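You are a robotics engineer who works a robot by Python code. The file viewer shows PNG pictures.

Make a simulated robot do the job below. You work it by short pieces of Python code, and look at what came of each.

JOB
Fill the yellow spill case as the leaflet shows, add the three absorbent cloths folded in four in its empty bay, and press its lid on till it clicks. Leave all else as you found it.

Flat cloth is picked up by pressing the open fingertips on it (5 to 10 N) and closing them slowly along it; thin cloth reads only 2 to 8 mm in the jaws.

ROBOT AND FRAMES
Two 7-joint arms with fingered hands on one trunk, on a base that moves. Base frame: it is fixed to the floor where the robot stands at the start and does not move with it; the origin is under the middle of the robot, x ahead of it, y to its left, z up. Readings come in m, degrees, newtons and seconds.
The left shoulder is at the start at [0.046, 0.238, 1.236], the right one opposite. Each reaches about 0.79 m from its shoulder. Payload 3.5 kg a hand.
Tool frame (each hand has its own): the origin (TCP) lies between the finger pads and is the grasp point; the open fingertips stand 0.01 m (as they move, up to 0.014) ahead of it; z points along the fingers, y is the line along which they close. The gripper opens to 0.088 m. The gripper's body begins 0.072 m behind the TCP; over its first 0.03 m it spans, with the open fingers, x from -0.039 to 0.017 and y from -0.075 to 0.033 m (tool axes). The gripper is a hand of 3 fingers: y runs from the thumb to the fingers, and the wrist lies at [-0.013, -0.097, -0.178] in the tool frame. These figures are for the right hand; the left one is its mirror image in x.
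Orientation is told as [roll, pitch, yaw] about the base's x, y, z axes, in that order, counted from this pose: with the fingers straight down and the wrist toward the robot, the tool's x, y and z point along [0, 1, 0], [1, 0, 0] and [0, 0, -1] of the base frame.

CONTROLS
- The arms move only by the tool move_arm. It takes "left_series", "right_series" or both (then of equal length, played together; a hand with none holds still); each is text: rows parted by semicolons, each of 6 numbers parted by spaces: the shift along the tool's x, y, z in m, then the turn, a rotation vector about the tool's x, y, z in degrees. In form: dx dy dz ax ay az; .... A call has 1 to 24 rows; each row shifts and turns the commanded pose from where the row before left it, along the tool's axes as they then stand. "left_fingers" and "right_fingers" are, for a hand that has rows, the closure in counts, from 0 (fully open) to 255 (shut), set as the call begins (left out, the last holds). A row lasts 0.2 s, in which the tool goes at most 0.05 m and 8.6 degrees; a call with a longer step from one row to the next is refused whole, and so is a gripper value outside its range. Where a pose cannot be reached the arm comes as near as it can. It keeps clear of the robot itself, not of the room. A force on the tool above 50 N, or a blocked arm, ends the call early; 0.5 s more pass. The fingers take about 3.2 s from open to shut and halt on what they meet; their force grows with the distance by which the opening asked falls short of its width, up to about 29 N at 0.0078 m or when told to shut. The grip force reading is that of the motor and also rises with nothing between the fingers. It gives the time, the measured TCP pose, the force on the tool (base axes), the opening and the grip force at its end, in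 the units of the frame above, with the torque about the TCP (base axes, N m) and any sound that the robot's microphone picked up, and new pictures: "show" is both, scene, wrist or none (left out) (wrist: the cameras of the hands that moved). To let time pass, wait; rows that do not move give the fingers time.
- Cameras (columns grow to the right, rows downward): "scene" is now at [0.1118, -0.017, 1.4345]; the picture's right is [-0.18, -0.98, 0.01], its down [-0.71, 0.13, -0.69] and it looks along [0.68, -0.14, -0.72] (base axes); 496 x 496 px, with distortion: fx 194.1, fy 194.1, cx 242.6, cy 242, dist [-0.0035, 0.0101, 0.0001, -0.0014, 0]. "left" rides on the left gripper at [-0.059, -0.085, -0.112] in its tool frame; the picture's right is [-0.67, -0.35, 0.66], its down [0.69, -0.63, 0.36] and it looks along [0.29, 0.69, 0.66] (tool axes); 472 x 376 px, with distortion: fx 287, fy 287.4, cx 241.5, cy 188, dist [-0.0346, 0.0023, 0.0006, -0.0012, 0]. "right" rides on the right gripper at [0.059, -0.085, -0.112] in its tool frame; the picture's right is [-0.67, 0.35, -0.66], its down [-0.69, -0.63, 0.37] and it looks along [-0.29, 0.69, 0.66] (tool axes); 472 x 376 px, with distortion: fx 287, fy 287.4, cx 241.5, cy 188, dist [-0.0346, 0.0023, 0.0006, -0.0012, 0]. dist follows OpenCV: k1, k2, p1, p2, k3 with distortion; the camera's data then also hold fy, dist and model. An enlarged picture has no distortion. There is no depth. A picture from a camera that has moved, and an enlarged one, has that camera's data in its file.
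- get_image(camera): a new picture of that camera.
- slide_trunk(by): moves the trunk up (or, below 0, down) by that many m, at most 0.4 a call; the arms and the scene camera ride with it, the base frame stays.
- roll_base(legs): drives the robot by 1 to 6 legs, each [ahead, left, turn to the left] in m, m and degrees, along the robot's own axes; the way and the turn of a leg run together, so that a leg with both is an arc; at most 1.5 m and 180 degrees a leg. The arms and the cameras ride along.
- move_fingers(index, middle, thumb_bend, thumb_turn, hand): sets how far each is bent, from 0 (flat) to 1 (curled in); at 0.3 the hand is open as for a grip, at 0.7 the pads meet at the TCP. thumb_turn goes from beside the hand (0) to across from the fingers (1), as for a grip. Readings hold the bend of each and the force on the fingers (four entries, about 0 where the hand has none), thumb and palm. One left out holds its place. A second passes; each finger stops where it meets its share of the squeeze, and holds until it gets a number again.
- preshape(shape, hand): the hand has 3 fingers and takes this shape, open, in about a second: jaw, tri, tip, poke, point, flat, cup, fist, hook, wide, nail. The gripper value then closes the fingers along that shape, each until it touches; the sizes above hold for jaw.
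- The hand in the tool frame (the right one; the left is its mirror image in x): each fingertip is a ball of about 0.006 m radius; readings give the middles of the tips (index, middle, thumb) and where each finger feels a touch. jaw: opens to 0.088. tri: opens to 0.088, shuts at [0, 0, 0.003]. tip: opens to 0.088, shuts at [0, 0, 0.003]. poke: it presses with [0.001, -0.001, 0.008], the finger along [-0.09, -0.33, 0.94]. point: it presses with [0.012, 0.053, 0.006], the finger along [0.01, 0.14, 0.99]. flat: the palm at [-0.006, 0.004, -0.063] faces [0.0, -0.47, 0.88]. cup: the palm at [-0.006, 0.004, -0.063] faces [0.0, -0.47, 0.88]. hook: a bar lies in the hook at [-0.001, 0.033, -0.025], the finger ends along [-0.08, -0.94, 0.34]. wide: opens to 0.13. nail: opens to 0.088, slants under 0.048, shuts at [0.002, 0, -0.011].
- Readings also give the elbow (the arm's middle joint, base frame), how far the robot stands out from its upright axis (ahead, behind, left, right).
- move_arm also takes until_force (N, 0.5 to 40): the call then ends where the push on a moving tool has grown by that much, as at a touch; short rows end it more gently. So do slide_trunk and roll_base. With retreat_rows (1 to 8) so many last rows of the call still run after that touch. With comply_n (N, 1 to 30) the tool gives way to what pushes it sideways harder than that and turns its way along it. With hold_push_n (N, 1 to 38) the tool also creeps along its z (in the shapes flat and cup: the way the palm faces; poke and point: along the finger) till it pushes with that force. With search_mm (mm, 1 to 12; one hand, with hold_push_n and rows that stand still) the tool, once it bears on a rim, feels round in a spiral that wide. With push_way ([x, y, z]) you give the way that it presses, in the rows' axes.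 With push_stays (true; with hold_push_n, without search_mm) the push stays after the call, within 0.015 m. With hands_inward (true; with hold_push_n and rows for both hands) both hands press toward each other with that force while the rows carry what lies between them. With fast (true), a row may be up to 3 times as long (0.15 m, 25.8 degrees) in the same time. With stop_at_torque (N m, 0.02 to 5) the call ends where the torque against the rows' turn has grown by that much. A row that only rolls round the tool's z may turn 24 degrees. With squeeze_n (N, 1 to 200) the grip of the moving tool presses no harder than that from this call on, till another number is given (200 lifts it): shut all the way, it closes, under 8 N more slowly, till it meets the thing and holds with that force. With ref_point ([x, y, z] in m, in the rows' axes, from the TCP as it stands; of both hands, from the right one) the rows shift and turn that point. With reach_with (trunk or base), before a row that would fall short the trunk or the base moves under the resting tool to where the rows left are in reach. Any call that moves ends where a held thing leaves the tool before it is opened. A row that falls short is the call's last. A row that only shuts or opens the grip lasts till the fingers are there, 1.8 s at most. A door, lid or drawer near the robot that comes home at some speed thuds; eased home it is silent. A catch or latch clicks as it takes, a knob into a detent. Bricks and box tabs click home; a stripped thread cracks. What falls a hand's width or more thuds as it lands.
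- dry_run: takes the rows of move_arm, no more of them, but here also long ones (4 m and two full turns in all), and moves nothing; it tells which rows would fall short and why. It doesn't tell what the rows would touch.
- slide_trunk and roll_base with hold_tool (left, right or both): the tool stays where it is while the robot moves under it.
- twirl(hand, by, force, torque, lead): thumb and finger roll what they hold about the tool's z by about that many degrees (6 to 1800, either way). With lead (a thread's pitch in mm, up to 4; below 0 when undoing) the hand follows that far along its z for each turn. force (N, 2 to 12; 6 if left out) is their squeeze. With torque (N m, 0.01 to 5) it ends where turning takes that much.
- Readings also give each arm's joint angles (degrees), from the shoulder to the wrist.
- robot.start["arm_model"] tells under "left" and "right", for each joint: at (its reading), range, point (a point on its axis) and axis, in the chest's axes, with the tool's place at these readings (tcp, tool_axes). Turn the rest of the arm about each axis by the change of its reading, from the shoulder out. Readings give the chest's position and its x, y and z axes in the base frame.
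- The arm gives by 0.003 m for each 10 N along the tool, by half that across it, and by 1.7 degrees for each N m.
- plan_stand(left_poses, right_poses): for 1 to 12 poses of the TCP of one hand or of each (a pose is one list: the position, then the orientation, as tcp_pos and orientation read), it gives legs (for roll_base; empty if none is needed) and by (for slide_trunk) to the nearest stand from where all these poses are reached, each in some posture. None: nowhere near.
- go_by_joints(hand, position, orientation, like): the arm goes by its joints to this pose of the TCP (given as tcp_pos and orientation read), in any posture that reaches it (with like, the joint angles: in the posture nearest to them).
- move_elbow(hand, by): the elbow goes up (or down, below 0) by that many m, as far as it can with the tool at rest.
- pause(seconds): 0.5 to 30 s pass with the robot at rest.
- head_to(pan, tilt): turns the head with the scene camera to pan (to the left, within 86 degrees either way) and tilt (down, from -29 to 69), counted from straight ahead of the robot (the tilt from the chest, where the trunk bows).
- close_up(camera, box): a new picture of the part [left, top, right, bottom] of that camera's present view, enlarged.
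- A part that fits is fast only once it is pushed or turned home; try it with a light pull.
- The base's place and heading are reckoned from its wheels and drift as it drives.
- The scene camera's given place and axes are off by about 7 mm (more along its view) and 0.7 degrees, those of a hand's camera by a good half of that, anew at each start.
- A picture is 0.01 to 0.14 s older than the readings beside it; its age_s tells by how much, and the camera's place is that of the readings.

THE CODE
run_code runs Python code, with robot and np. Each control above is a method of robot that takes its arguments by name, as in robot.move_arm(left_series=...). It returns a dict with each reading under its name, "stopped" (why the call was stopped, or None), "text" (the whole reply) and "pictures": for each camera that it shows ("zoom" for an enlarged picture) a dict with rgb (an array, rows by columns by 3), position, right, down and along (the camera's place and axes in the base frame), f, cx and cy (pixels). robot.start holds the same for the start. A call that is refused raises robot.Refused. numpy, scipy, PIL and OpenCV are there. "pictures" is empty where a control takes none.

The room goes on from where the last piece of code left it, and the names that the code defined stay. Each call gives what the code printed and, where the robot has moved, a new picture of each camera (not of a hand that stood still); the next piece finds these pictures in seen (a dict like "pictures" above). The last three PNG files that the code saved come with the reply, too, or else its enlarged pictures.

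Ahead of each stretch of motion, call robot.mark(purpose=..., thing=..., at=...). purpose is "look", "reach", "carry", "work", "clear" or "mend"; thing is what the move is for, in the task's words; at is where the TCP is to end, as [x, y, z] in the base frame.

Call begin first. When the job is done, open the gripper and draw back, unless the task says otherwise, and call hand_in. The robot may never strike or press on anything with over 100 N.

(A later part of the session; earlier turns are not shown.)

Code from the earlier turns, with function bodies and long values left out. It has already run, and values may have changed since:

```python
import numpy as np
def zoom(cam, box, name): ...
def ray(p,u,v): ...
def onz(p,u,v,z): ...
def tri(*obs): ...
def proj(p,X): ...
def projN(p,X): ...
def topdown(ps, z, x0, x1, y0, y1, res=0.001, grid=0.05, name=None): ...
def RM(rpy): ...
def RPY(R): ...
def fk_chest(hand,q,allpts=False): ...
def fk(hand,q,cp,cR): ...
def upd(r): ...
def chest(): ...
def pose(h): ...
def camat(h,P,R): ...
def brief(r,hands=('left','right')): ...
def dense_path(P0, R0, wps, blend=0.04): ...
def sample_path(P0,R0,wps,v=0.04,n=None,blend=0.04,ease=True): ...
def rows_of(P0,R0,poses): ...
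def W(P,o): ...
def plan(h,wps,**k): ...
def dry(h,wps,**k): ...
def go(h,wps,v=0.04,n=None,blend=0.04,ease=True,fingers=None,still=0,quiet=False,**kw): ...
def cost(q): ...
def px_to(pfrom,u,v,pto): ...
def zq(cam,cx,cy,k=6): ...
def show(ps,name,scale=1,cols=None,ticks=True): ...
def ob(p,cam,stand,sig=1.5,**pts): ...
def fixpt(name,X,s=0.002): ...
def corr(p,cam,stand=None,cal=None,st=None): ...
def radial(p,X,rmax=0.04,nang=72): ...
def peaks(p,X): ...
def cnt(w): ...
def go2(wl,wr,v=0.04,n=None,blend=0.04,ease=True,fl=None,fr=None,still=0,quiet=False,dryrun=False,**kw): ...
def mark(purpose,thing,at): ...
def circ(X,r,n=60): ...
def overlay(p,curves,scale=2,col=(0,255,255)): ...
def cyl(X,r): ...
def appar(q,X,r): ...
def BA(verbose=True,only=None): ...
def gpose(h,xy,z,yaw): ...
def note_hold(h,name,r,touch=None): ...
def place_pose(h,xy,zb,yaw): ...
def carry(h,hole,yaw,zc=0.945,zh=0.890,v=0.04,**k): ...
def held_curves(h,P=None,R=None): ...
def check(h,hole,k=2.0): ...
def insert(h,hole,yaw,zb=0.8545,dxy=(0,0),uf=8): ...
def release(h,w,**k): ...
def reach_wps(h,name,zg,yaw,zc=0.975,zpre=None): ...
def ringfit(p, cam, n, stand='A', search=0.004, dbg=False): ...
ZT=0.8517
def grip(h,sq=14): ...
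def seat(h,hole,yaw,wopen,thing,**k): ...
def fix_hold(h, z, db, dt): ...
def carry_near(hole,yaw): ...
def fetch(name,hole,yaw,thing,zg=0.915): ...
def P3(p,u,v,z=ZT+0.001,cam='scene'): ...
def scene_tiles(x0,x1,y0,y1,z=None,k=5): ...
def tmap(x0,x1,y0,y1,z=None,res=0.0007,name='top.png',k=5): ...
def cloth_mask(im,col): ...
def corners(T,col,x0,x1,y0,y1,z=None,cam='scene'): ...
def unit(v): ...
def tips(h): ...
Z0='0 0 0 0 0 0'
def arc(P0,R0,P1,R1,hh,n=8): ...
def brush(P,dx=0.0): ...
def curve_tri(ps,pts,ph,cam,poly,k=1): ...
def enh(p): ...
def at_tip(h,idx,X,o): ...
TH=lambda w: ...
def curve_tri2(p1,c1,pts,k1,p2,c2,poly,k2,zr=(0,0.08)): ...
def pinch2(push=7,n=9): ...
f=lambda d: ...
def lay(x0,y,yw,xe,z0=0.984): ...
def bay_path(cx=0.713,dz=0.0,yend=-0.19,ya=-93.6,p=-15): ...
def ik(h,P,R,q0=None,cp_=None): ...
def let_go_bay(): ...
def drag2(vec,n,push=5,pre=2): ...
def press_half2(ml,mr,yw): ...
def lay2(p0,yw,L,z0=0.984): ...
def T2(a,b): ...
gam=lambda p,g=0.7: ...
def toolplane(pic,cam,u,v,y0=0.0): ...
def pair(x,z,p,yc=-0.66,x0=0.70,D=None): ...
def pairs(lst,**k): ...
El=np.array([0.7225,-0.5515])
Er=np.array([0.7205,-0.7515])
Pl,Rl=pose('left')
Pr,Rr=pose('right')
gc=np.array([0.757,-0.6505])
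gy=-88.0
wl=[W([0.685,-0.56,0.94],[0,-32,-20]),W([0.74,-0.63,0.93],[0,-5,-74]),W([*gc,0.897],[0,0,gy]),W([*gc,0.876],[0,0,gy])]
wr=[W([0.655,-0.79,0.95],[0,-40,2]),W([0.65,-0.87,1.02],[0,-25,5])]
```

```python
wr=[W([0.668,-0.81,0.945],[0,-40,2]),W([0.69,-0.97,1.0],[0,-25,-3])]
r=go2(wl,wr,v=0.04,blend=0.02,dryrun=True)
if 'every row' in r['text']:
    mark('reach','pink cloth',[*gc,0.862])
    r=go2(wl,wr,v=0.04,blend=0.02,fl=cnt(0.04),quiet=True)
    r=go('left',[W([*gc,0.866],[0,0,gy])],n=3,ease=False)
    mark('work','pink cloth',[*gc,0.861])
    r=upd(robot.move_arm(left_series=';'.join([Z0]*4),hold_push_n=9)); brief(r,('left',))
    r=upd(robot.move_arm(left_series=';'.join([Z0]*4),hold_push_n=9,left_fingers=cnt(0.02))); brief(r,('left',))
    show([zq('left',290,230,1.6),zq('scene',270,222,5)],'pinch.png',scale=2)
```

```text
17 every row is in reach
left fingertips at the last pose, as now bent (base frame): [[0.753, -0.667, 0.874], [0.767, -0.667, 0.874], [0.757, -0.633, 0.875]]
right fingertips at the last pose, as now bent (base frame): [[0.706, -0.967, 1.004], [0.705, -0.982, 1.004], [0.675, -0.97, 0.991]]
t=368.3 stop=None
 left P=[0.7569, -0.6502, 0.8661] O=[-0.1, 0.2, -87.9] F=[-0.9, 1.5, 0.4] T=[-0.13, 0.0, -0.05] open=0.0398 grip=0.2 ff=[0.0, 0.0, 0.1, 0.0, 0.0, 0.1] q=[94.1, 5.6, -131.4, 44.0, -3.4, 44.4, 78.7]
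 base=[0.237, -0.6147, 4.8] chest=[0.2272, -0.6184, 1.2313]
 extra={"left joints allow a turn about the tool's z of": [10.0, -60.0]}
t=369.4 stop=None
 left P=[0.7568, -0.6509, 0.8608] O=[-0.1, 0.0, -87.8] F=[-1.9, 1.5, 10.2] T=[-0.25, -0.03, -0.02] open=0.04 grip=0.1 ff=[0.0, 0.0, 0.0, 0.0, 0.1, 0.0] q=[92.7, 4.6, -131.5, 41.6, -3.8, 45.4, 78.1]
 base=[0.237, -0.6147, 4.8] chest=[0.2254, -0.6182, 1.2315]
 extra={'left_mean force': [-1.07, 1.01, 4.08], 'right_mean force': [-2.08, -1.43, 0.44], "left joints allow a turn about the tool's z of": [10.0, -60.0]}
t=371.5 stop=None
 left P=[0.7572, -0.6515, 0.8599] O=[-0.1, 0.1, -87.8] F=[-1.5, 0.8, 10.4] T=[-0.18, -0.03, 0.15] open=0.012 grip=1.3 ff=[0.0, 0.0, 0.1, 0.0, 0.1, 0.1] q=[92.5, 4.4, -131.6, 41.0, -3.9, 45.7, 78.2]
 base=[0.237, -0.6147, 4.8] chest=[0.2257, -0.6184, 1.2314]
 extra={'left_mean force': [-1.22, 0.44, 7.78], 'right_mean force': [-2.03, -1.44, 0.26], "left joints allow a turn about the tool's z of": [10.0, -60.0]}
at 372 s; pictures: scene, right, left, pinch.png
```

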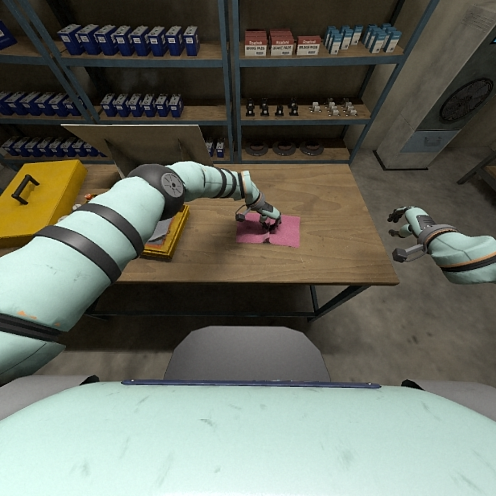

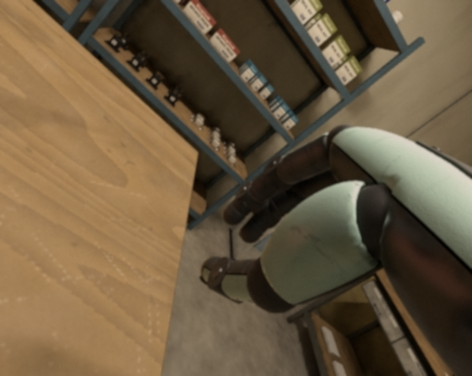

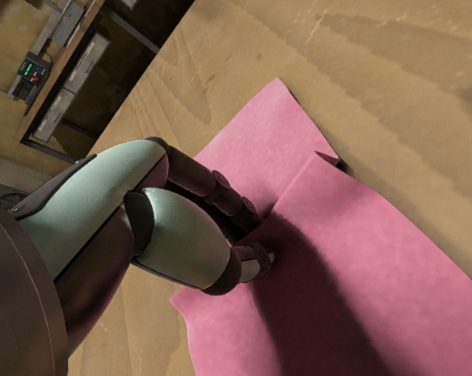

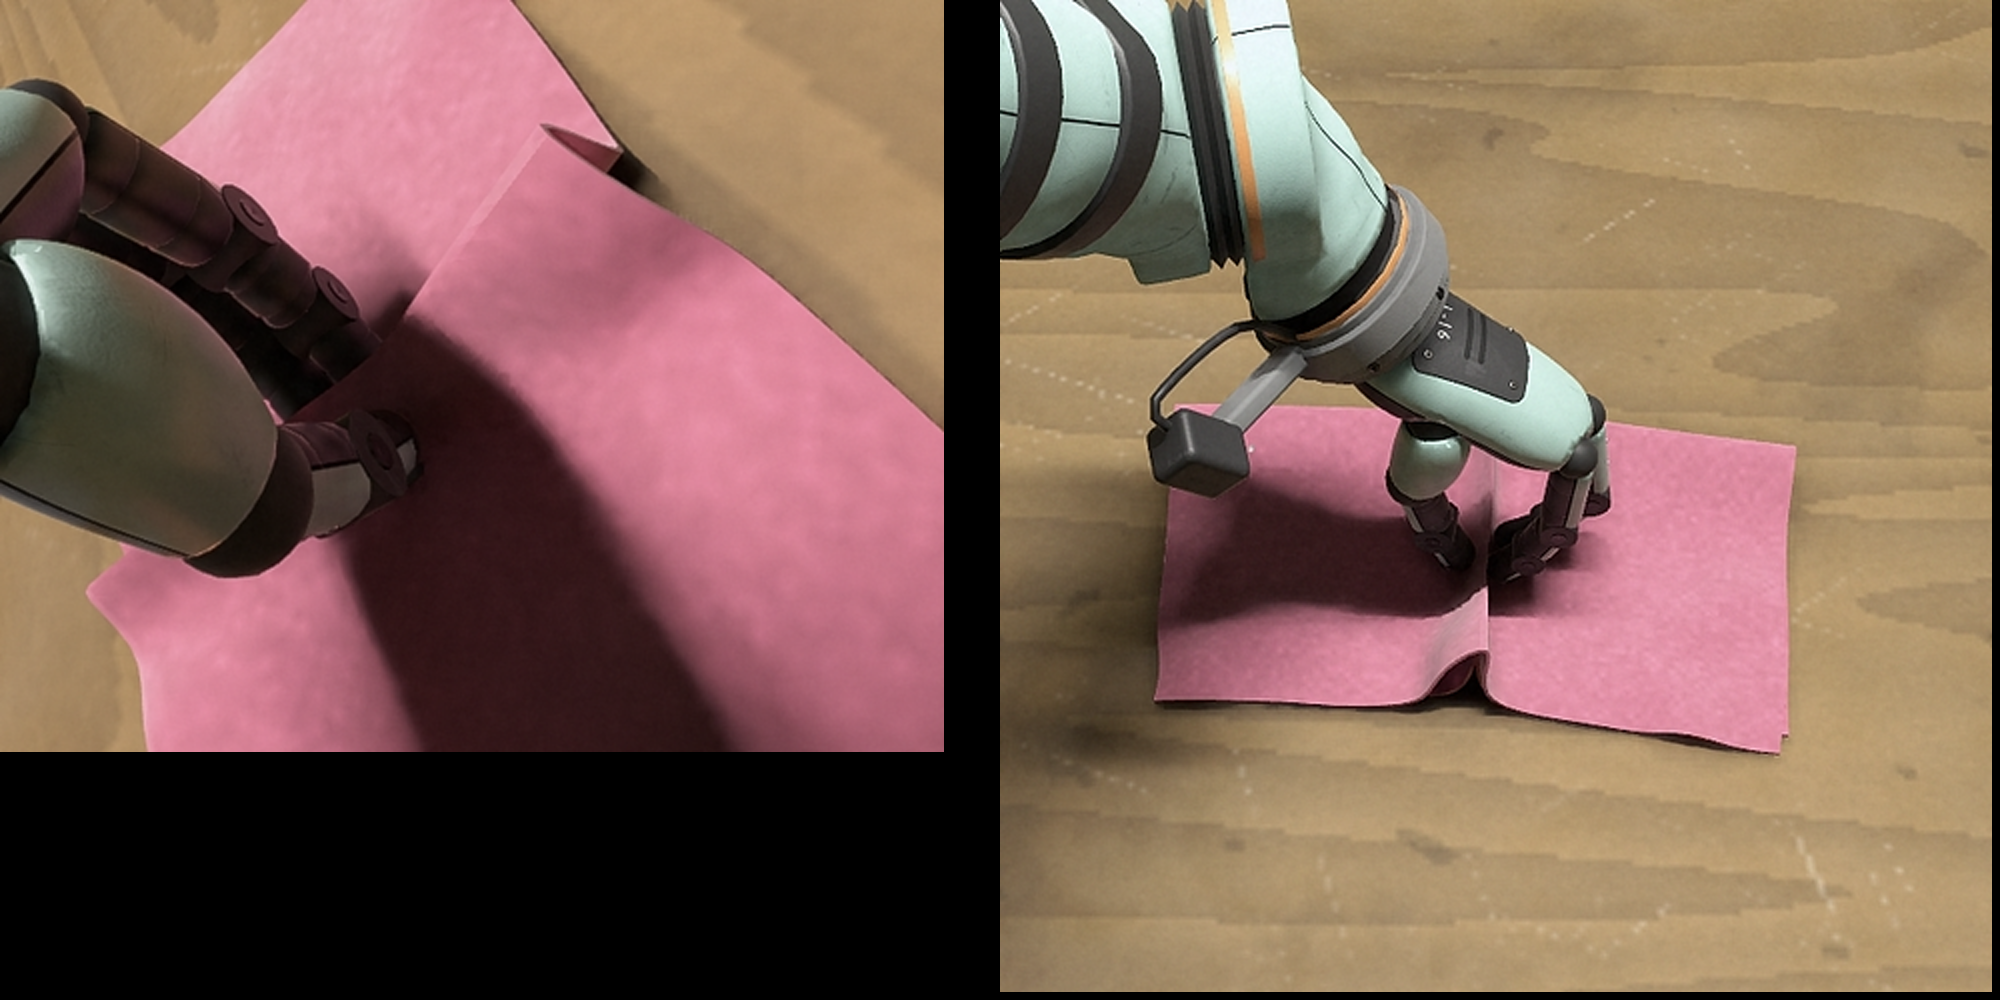

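```python
r=upd(robot.move_arm(left_series=';'.join([Z0]*5),hold_push_n=7,left_fingers=255,squeeze_n=200)); brief(r,('left',))
mark('carry','pink cloth',[0.72,-0.65,1.0])
r=go('left',[W([*gc,0.92],[0,0,gy]),W([0.745,-0.65,0.98],[0,0,gy-1]),W([0.722,-0.648,1.003],[0,0,gy-3])],v=0.022,blend=0.02)
show([zq('left',260,230,1.2),zq('scene',265,220,4)],'pinch.png',scale=2)
```

```text
t=372.9 stop=None
 left P=[0.7572, -0.6509, 0.8602] O=[-0.1, 0.1, -87.8] F=[-1.5, 0.6, 7.9] T=[-0.05, -0.12, 0.01] open=0.0053 grip=29.2 ff=[0.1, 0.1, 0.0, 0.0, 0.0, 0.1] q=[92.7, 4.6, -131.6, 41.5, -3.9, 45.4, 78.3]
 base=[0.237, -0.6146, 4.8] chest=[0.2262, -0.6182, 1.2314]
 extra={'left_mean force': [-1.18, 0.53, 7.19], 'right_mean force': [-2.04, -1.45, 0.26], "left joints allow a turn about the tool's z of": [10.0, -60.0]}
t=375.1 stop=None
 left P=[0.7213, -0.6475, 1.0005] O=[0.0, 0.0, -90.9] F=[-2.4, 0.7, -0.9] T=[-0.15, -0.07, 0.15] open=0.0006 grip=29.3 ff=[0.0, 0.1, 0.0, 0.0, 0.0, 0.0] q=[112.0, 22.3, -121.8, 73.9, -14.8, 39.2, 92.9]
 base=[0.237, -0.6147, 4.8] chest=[0.227, -0.6182, 1.2313]
 extra={"left joints allow a turn about the tool's z of": [50.0, -50.0]}
at 375 s; pictures: scene, left, pinch.png
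```

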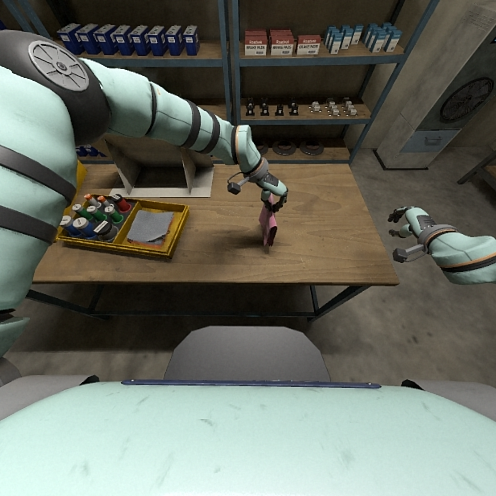

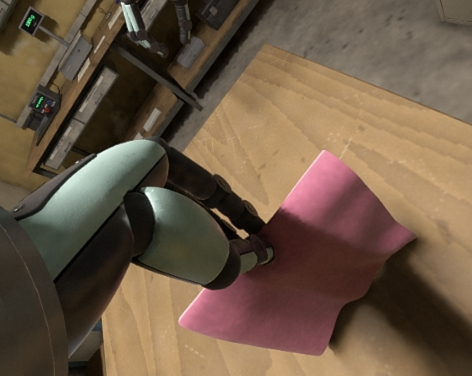

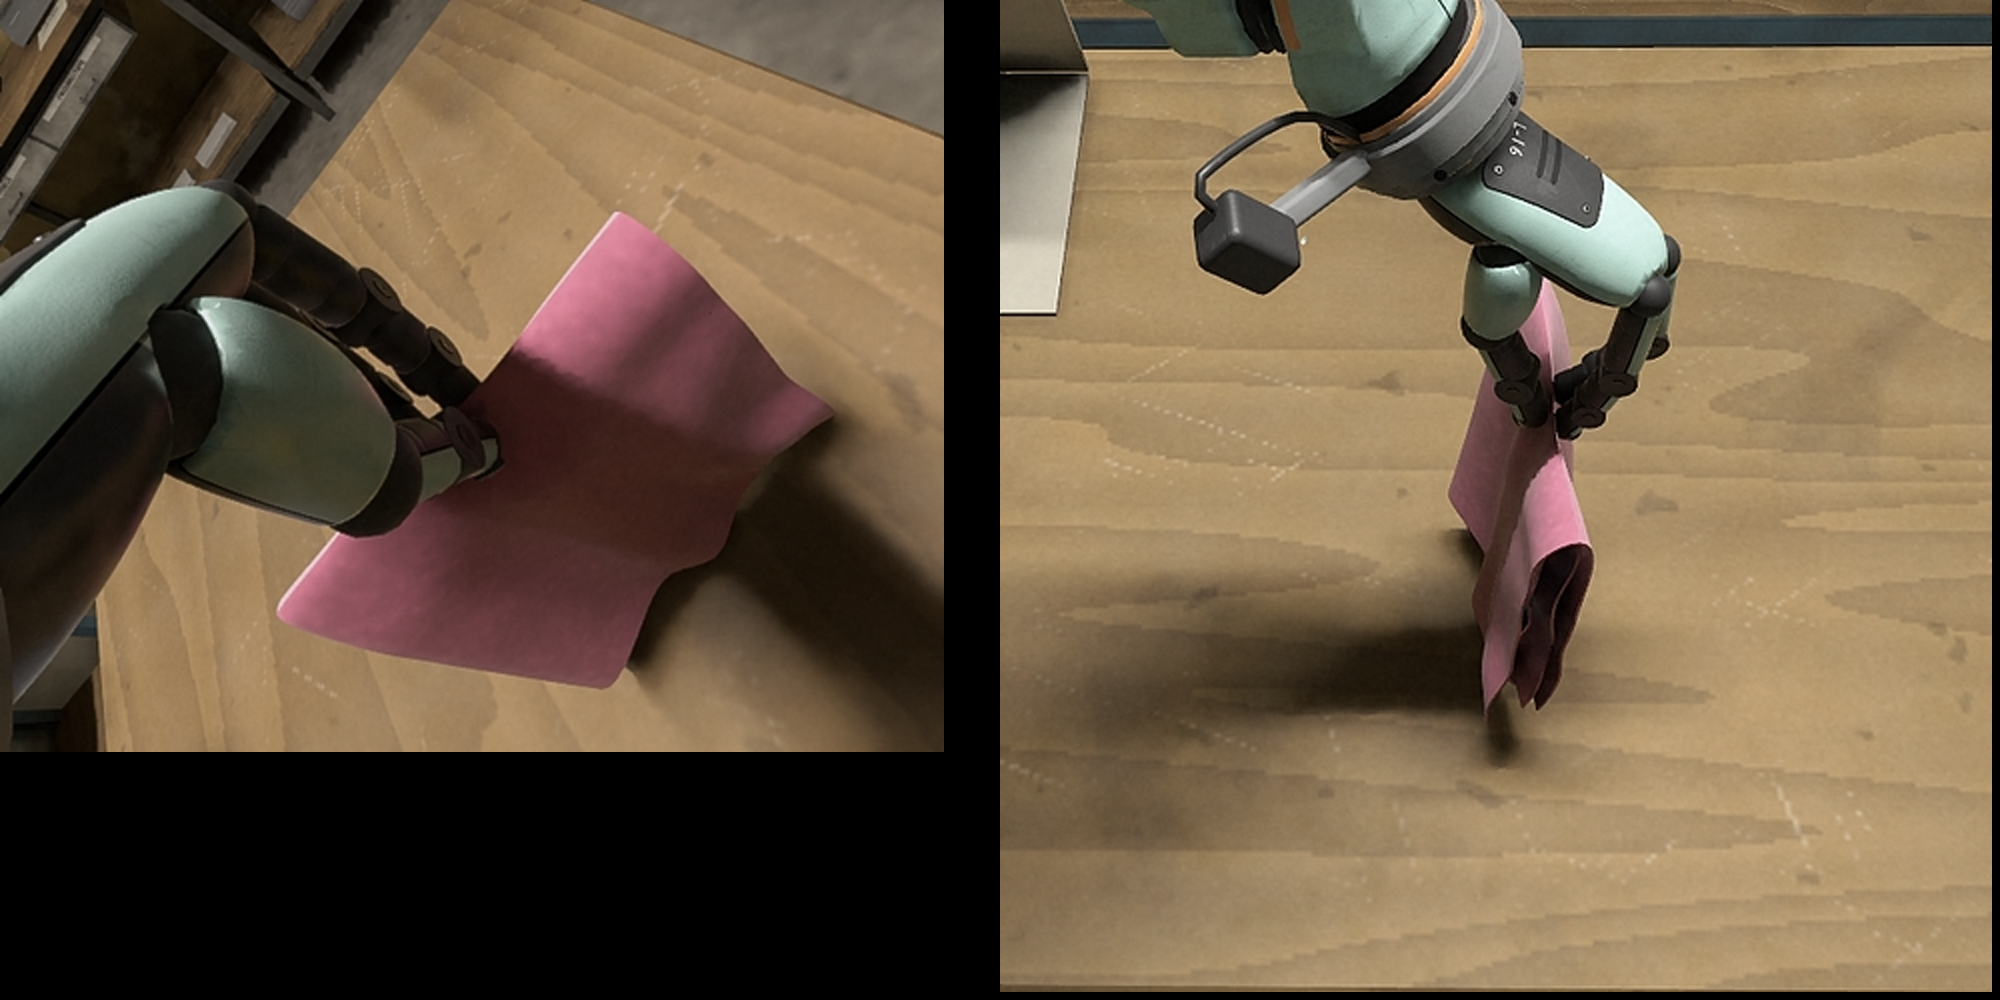

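```python
T=tmap(0.58,0.86,-0.40,-0.10,z=0.900,res=0.0004,name='top.png')
wp=bay_path(cx=0.7124,dz=0.012)
dry('left',wp)
show([zq('scene',152,226,8)],'pinch.png',scale=2)
```

```text
14 rows left hand would fall short: row 13, 14 (row 13: the arm is stretched; short by 0.006 m and 0.0 degrees; the last pose is in reach with the trunk moved by -0.15 m; with reach_with the robot looks for a place from which the rows are in reach)
left fingertips at the last pose, as now bent (base frame): [[0.713, -0.196, 0.908], [0.729, -0.196, 0.908], [0.717, -0.185, 0.906]]
at 376 s; pictures: scene, top.png, pinch.png
```

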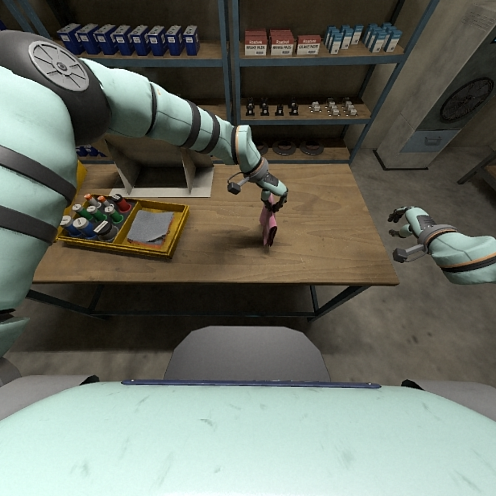

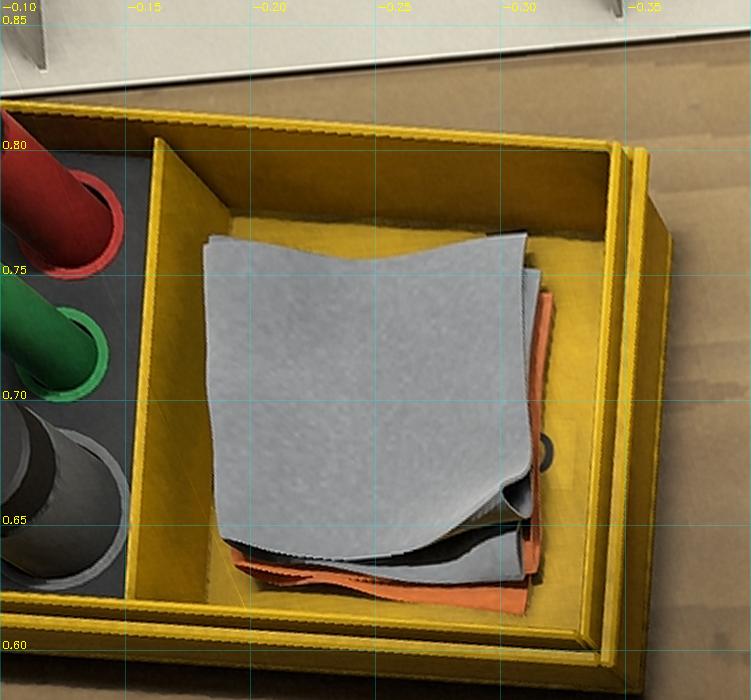

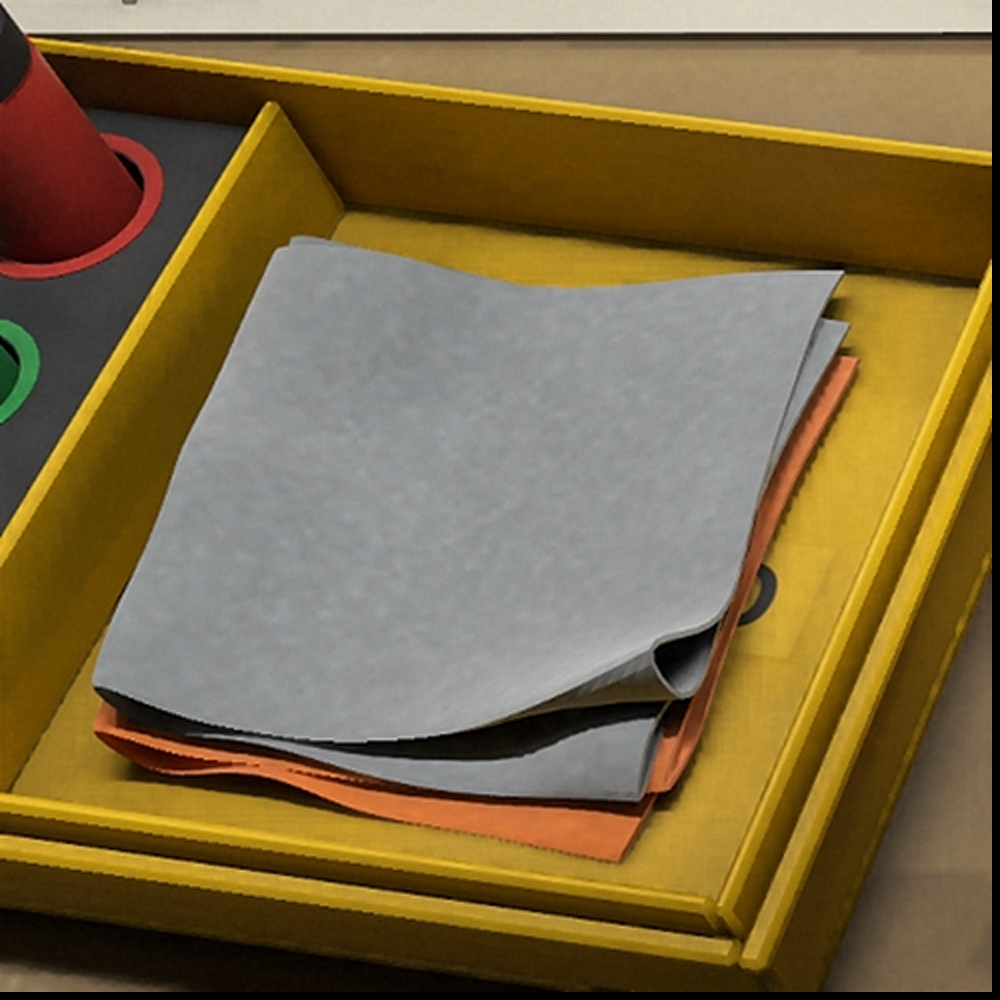

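```python
mark('carry','pink cloth',[0.707,-0.478,1.0])
r=upd(robot.roll_base(legs=[[-0.002,0.17,0]])); brief(r)
T=tmap(0.58,0.86,-0.40,-0.10,z=0.900,res=0.0004,name='top.png')
wp=bay_path(cx=0.7124,dz=0.012)
dry('left',wp)
```

```text
t=378.5 stop=None
 left P=[0.7061, -0.4794, 1.0004] O=[-0.1, -0.1, -90.9] F=[-1.1, 1.3, 1.3] T=[0.03, -0.06, 0.0] open=0.0006 grip=29.3 ff=[0.1, 0.0, 0.0, 0.0, 0.0, 0.1] q=[111.9, 22.2, -121.7, 73.6, -14.8, 39.5, 92.9]
 right P=[0.6744, -0.803, 1.0] O=[0.0, -25.4, -3.2] F=[-1.8, -0.8, 0.1] T=[0.01, -0.31, 0.04] open=0.0223 grip=0.1 ff=[0.1, 0.0, 0.0, 0.1, 0.1, 0.0] q=[63.3, 104.0, -97.2, 134.7, 3.5, -56.6, 132.6]
 base=[0.2205, -0.4476, 5.0] chest=[0.2117, -0.45, 1.2313]
10 rows every row is in reach
left fingertips at the last pose, as now bent (base frame): [[0.711, -0.197, 0.908], [0.727, -0.197, 0.908], [0.715, -0.185, 0.906]]
at 380 s; pictures: scene, right, left, top.png
```

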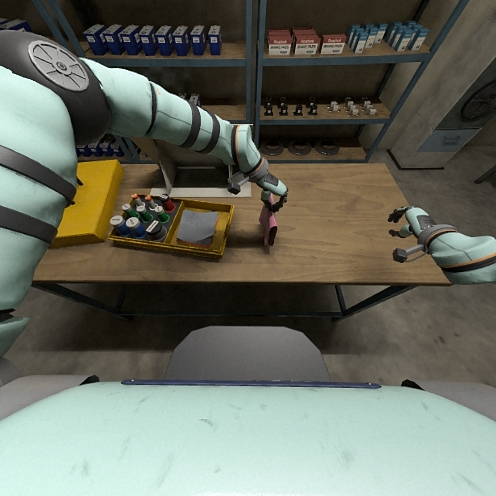

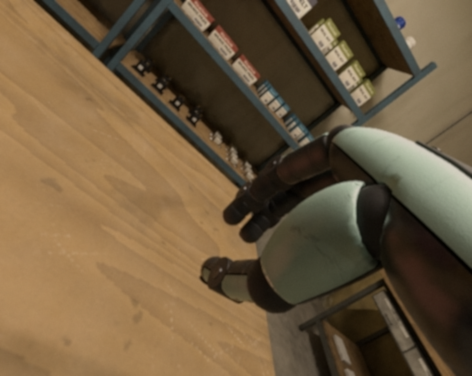

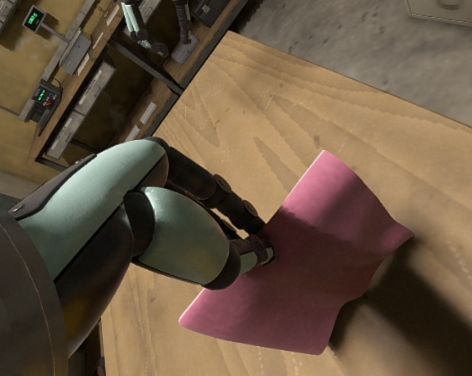

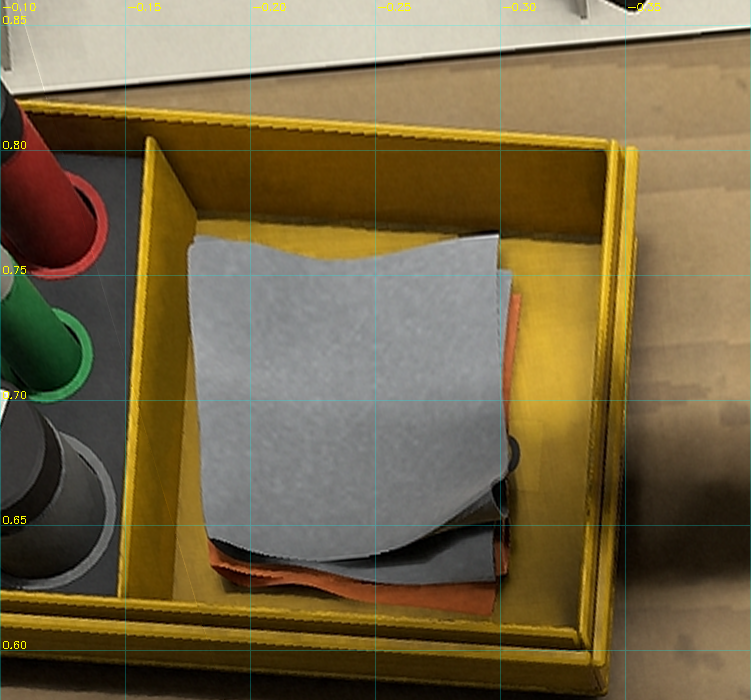

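```python
wp=bay_path(cx=0.7124,dz=0.013,yend=-0.192)
mark('carry','pink cloth',wp[-1][0])
r=go('left',wp,v=0.028,blend=0.02,still=1)
show([zq('left',260,230,1.2),zq('scene',200,228,5)],'pinch.png',scale=2)
```

```text
t=383.0 stop=None
 left P=[0.7154, -0.1926, 0.9099] O=[0.0, -14.7, -93.6] F=[-1.4, 0.6, 0.9] T=[-0.04, -0.23, 0.16] open=0.0004 grip=29.0 ff=[0.1, 0.0, 0.0, 0.0, 0.0, 0.1] q=[81.1, 49.8, -113.4, 57.5, -23.5, 75.1, 41.3]
 base=[0.2205, -0.4478, 5.0] chest=[0.2116, -0.4499, 1.2313]
 extra={"left joints allow a turn about the tool's z of": [50.0, -220.0]}
at 383 s; pictures: scene, left, pinch.png
```

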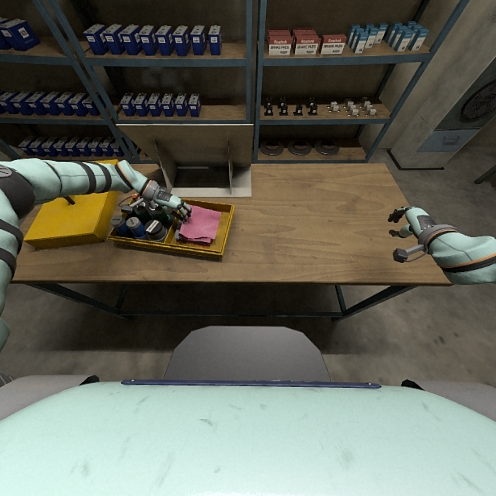

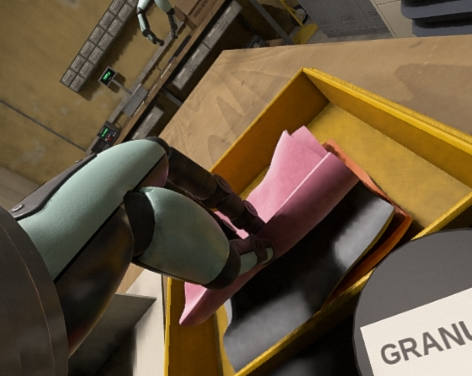

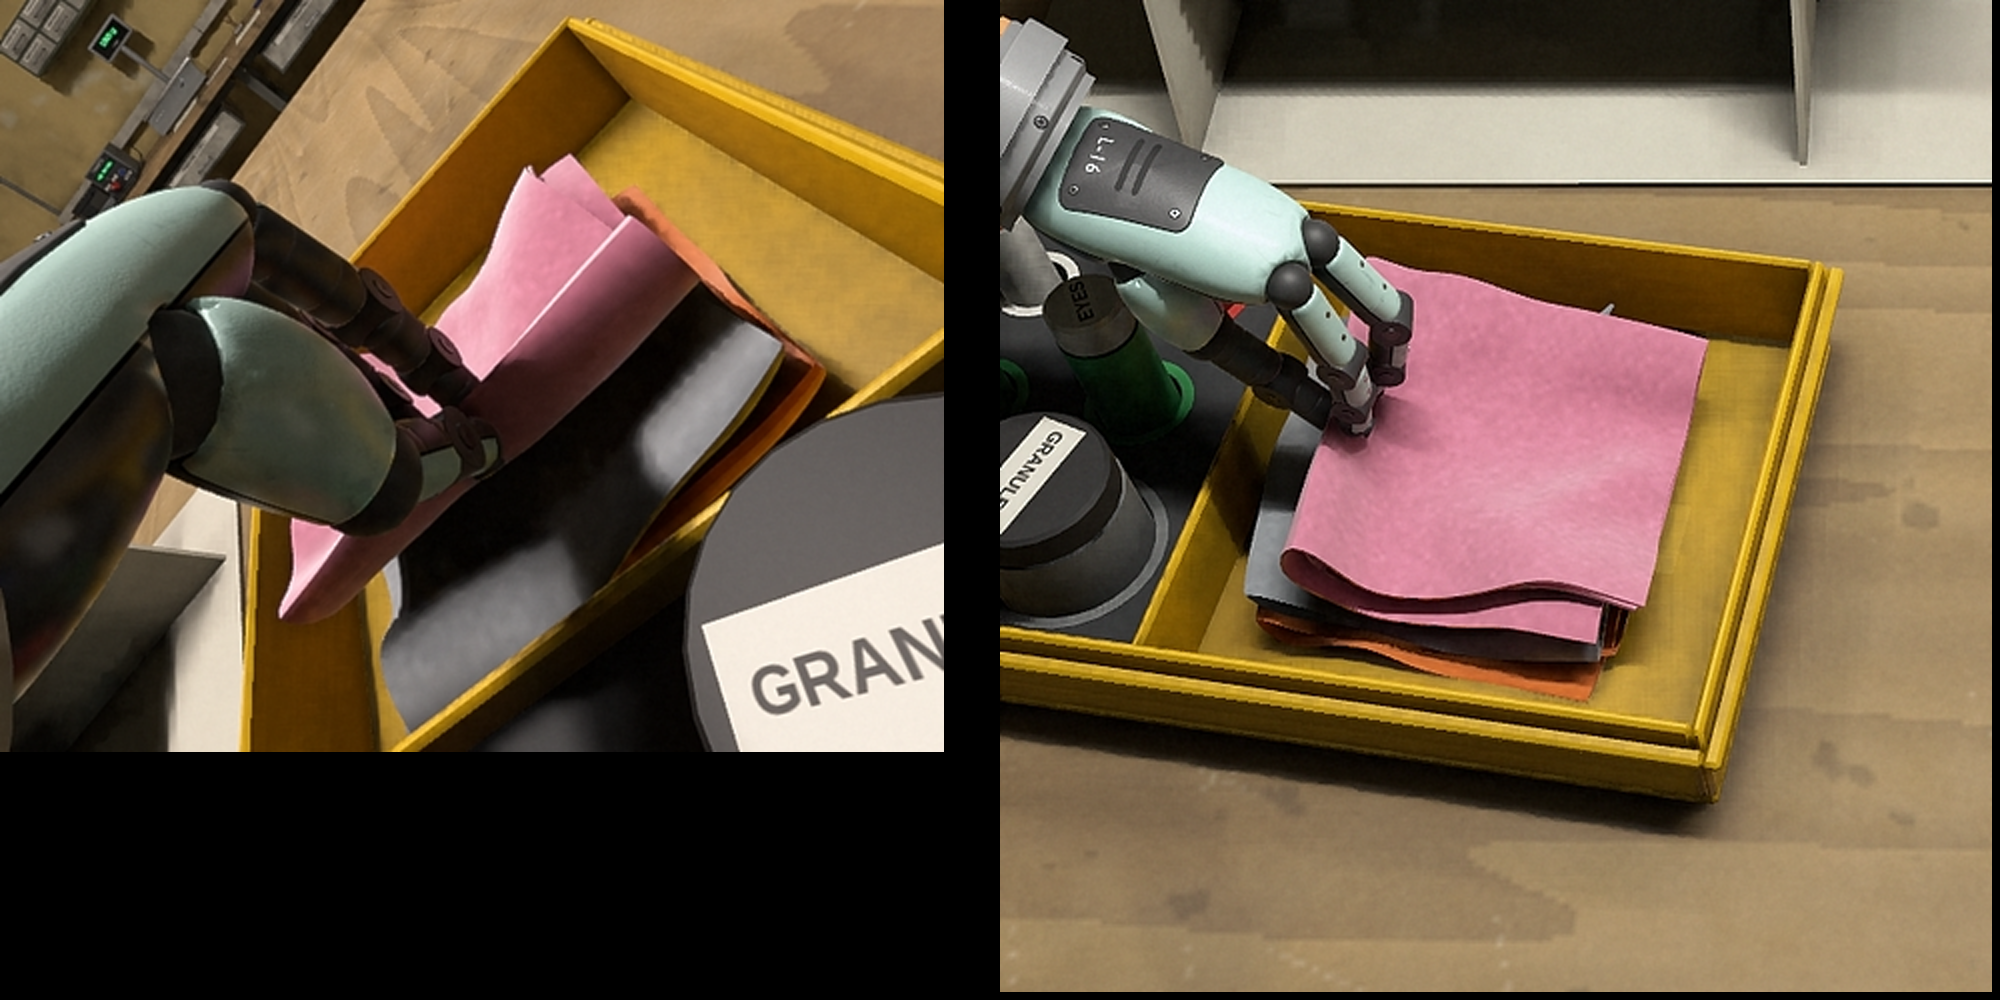

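```python
T=tmap(0.58,0.86,-0.40,-0.10,z=0.900,res=0.0004,name='top.png')
show([gam(zq('scene',206,213,16),0.8),gam(zq('left',290,170,3),0.7)],'pinch.png',scale=2)
show([gam(zq('scene',203,238,14),0.7),gam(zq('left',230,310,3),0.6)],'pink1.png',scale=2)
```

```text
at 384 s; pictures: top.png, pinch.png, pink1.png
```

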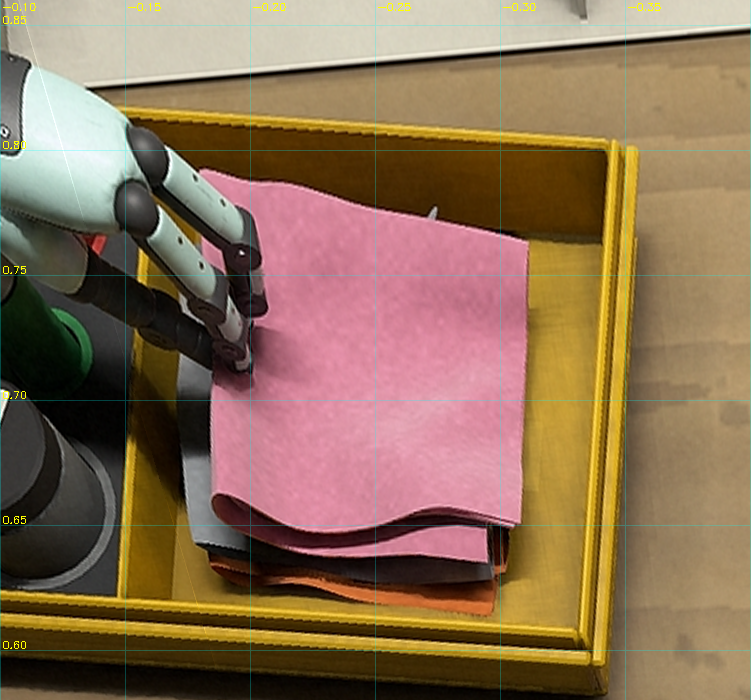

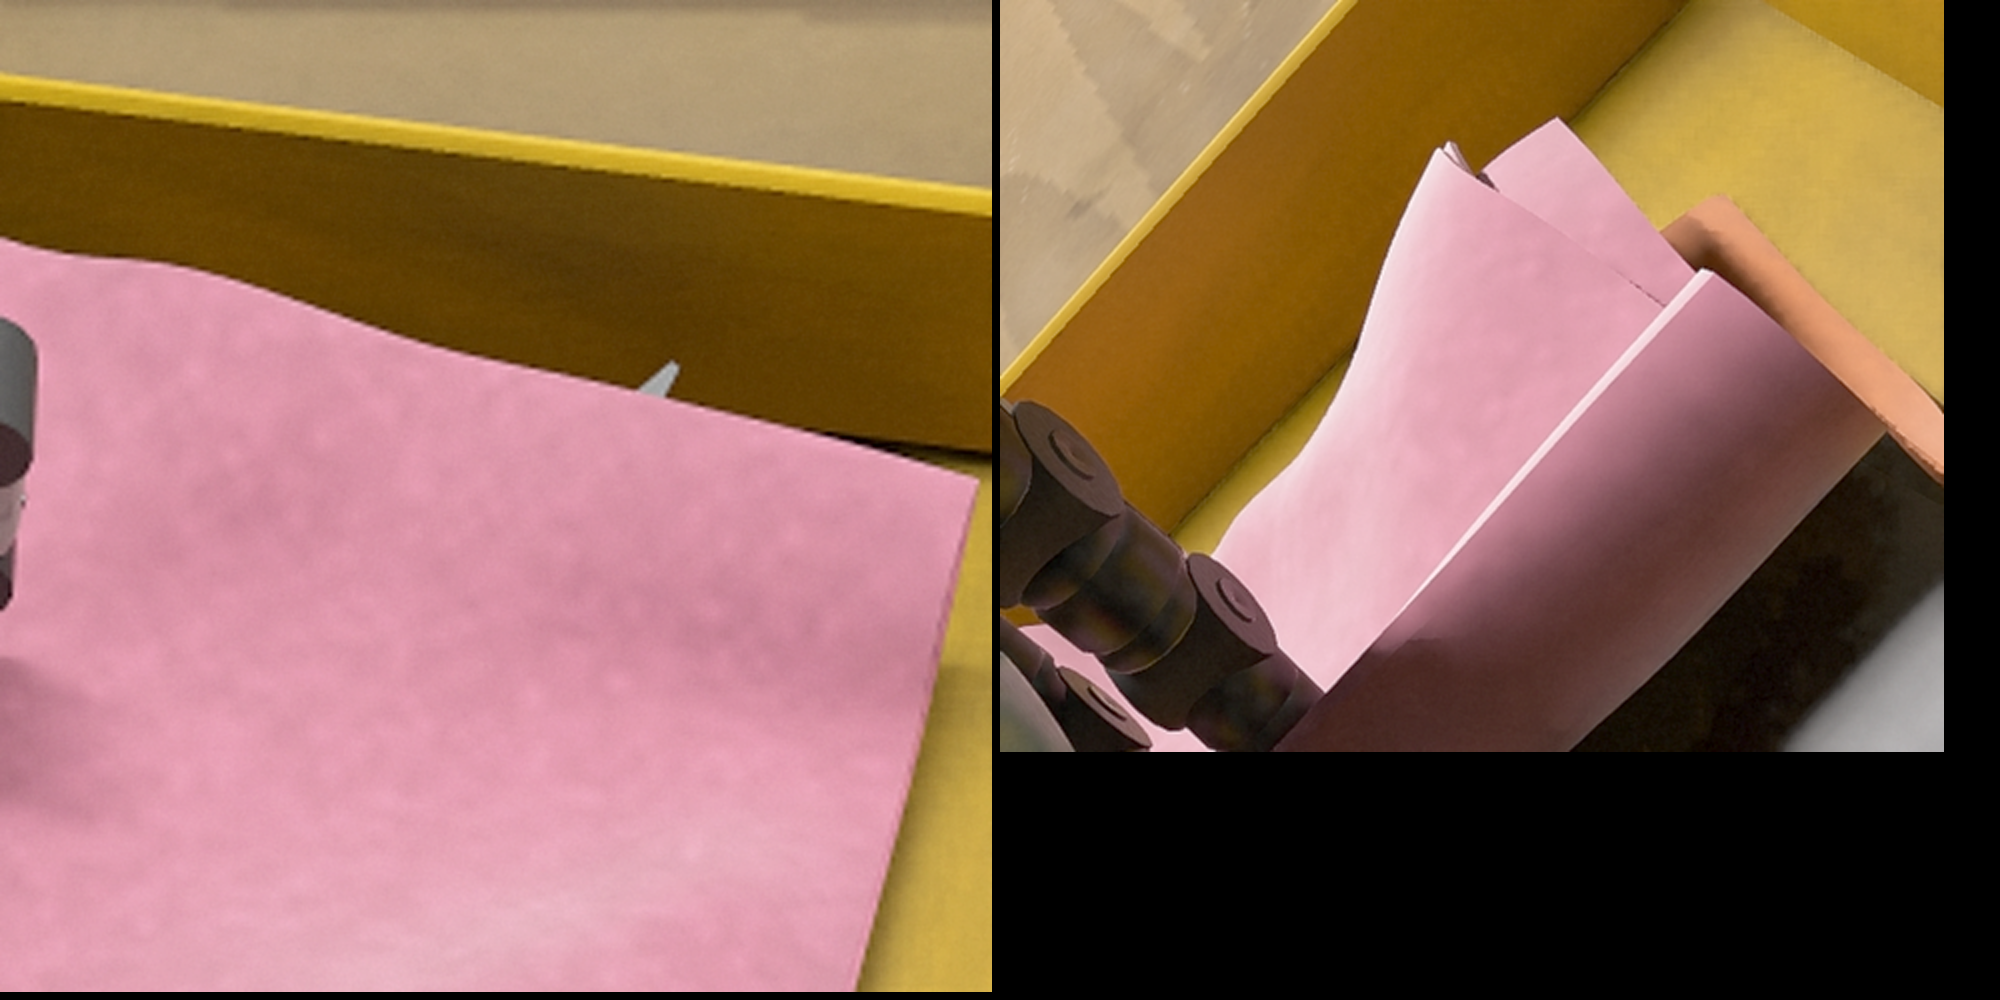

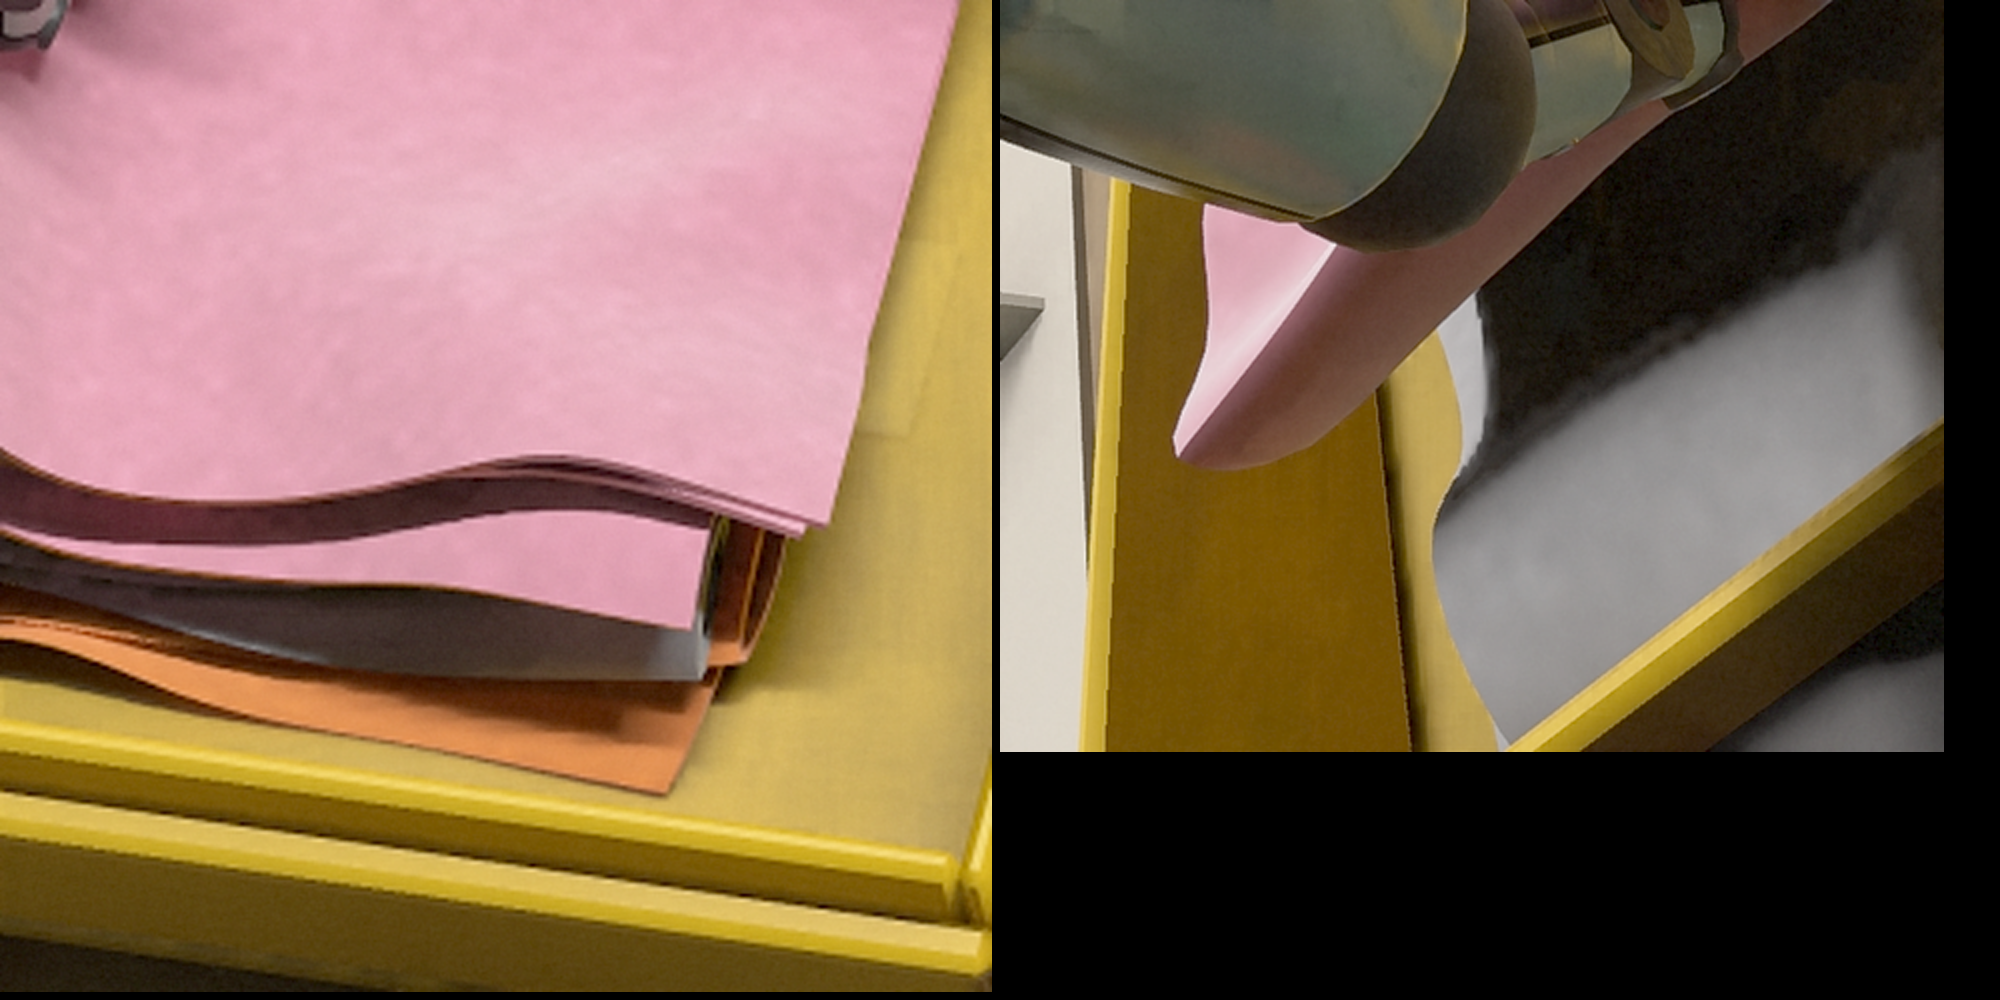

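```python
def bayW(y,z,p,cx=0.7124,ya=-93.6):
    e=np.array([-np.sin(np.radians(-3.6)),np.cos(np.radians(-3.6))]); o=np.array([cx,-0.244])
    return W([*(o+e*(y+0.244)),z],[0,p,ya])
wp=[bayW(-0.215,0.944,-12),bayW(-0.25,0.972,-8),bayW(-0.295,0.986,-4)]
mark('mend','grey cloth',wp[-1][0])
r=go('left',wp,v=0.022,blend=0.015,still=1)
show([gam(zq('left',290,240,1.5),0.7),gam(zq('scene',203,224,7),0.8)],'pinch.png',scale=2)
```

```text
t=385.9 stop=None
 left P=[0.709, -0.2946, 0.9868] O=[-0.2, -4.3, -93.6] F=[-0.7, 1.6, 0.2] T=[-0.32, 0.07, 0.03] open=0.0004 grip=29.1 ff=[0.0, 0.1, 0.1, 0.0, 0.0, 0.0] q=[102.1, 47.8, -120.8, 80.0, -22.4, 53.1, 69.2]
 base=[0.2205, -0.4478, 5.0] chest=[0.2118, -0.4505, 1.2308]
 extra={"left joints allow a turn about the tool's z of": [360.0, -200.0]}
at 386 s; pictures: scene, left, pinch.png
```

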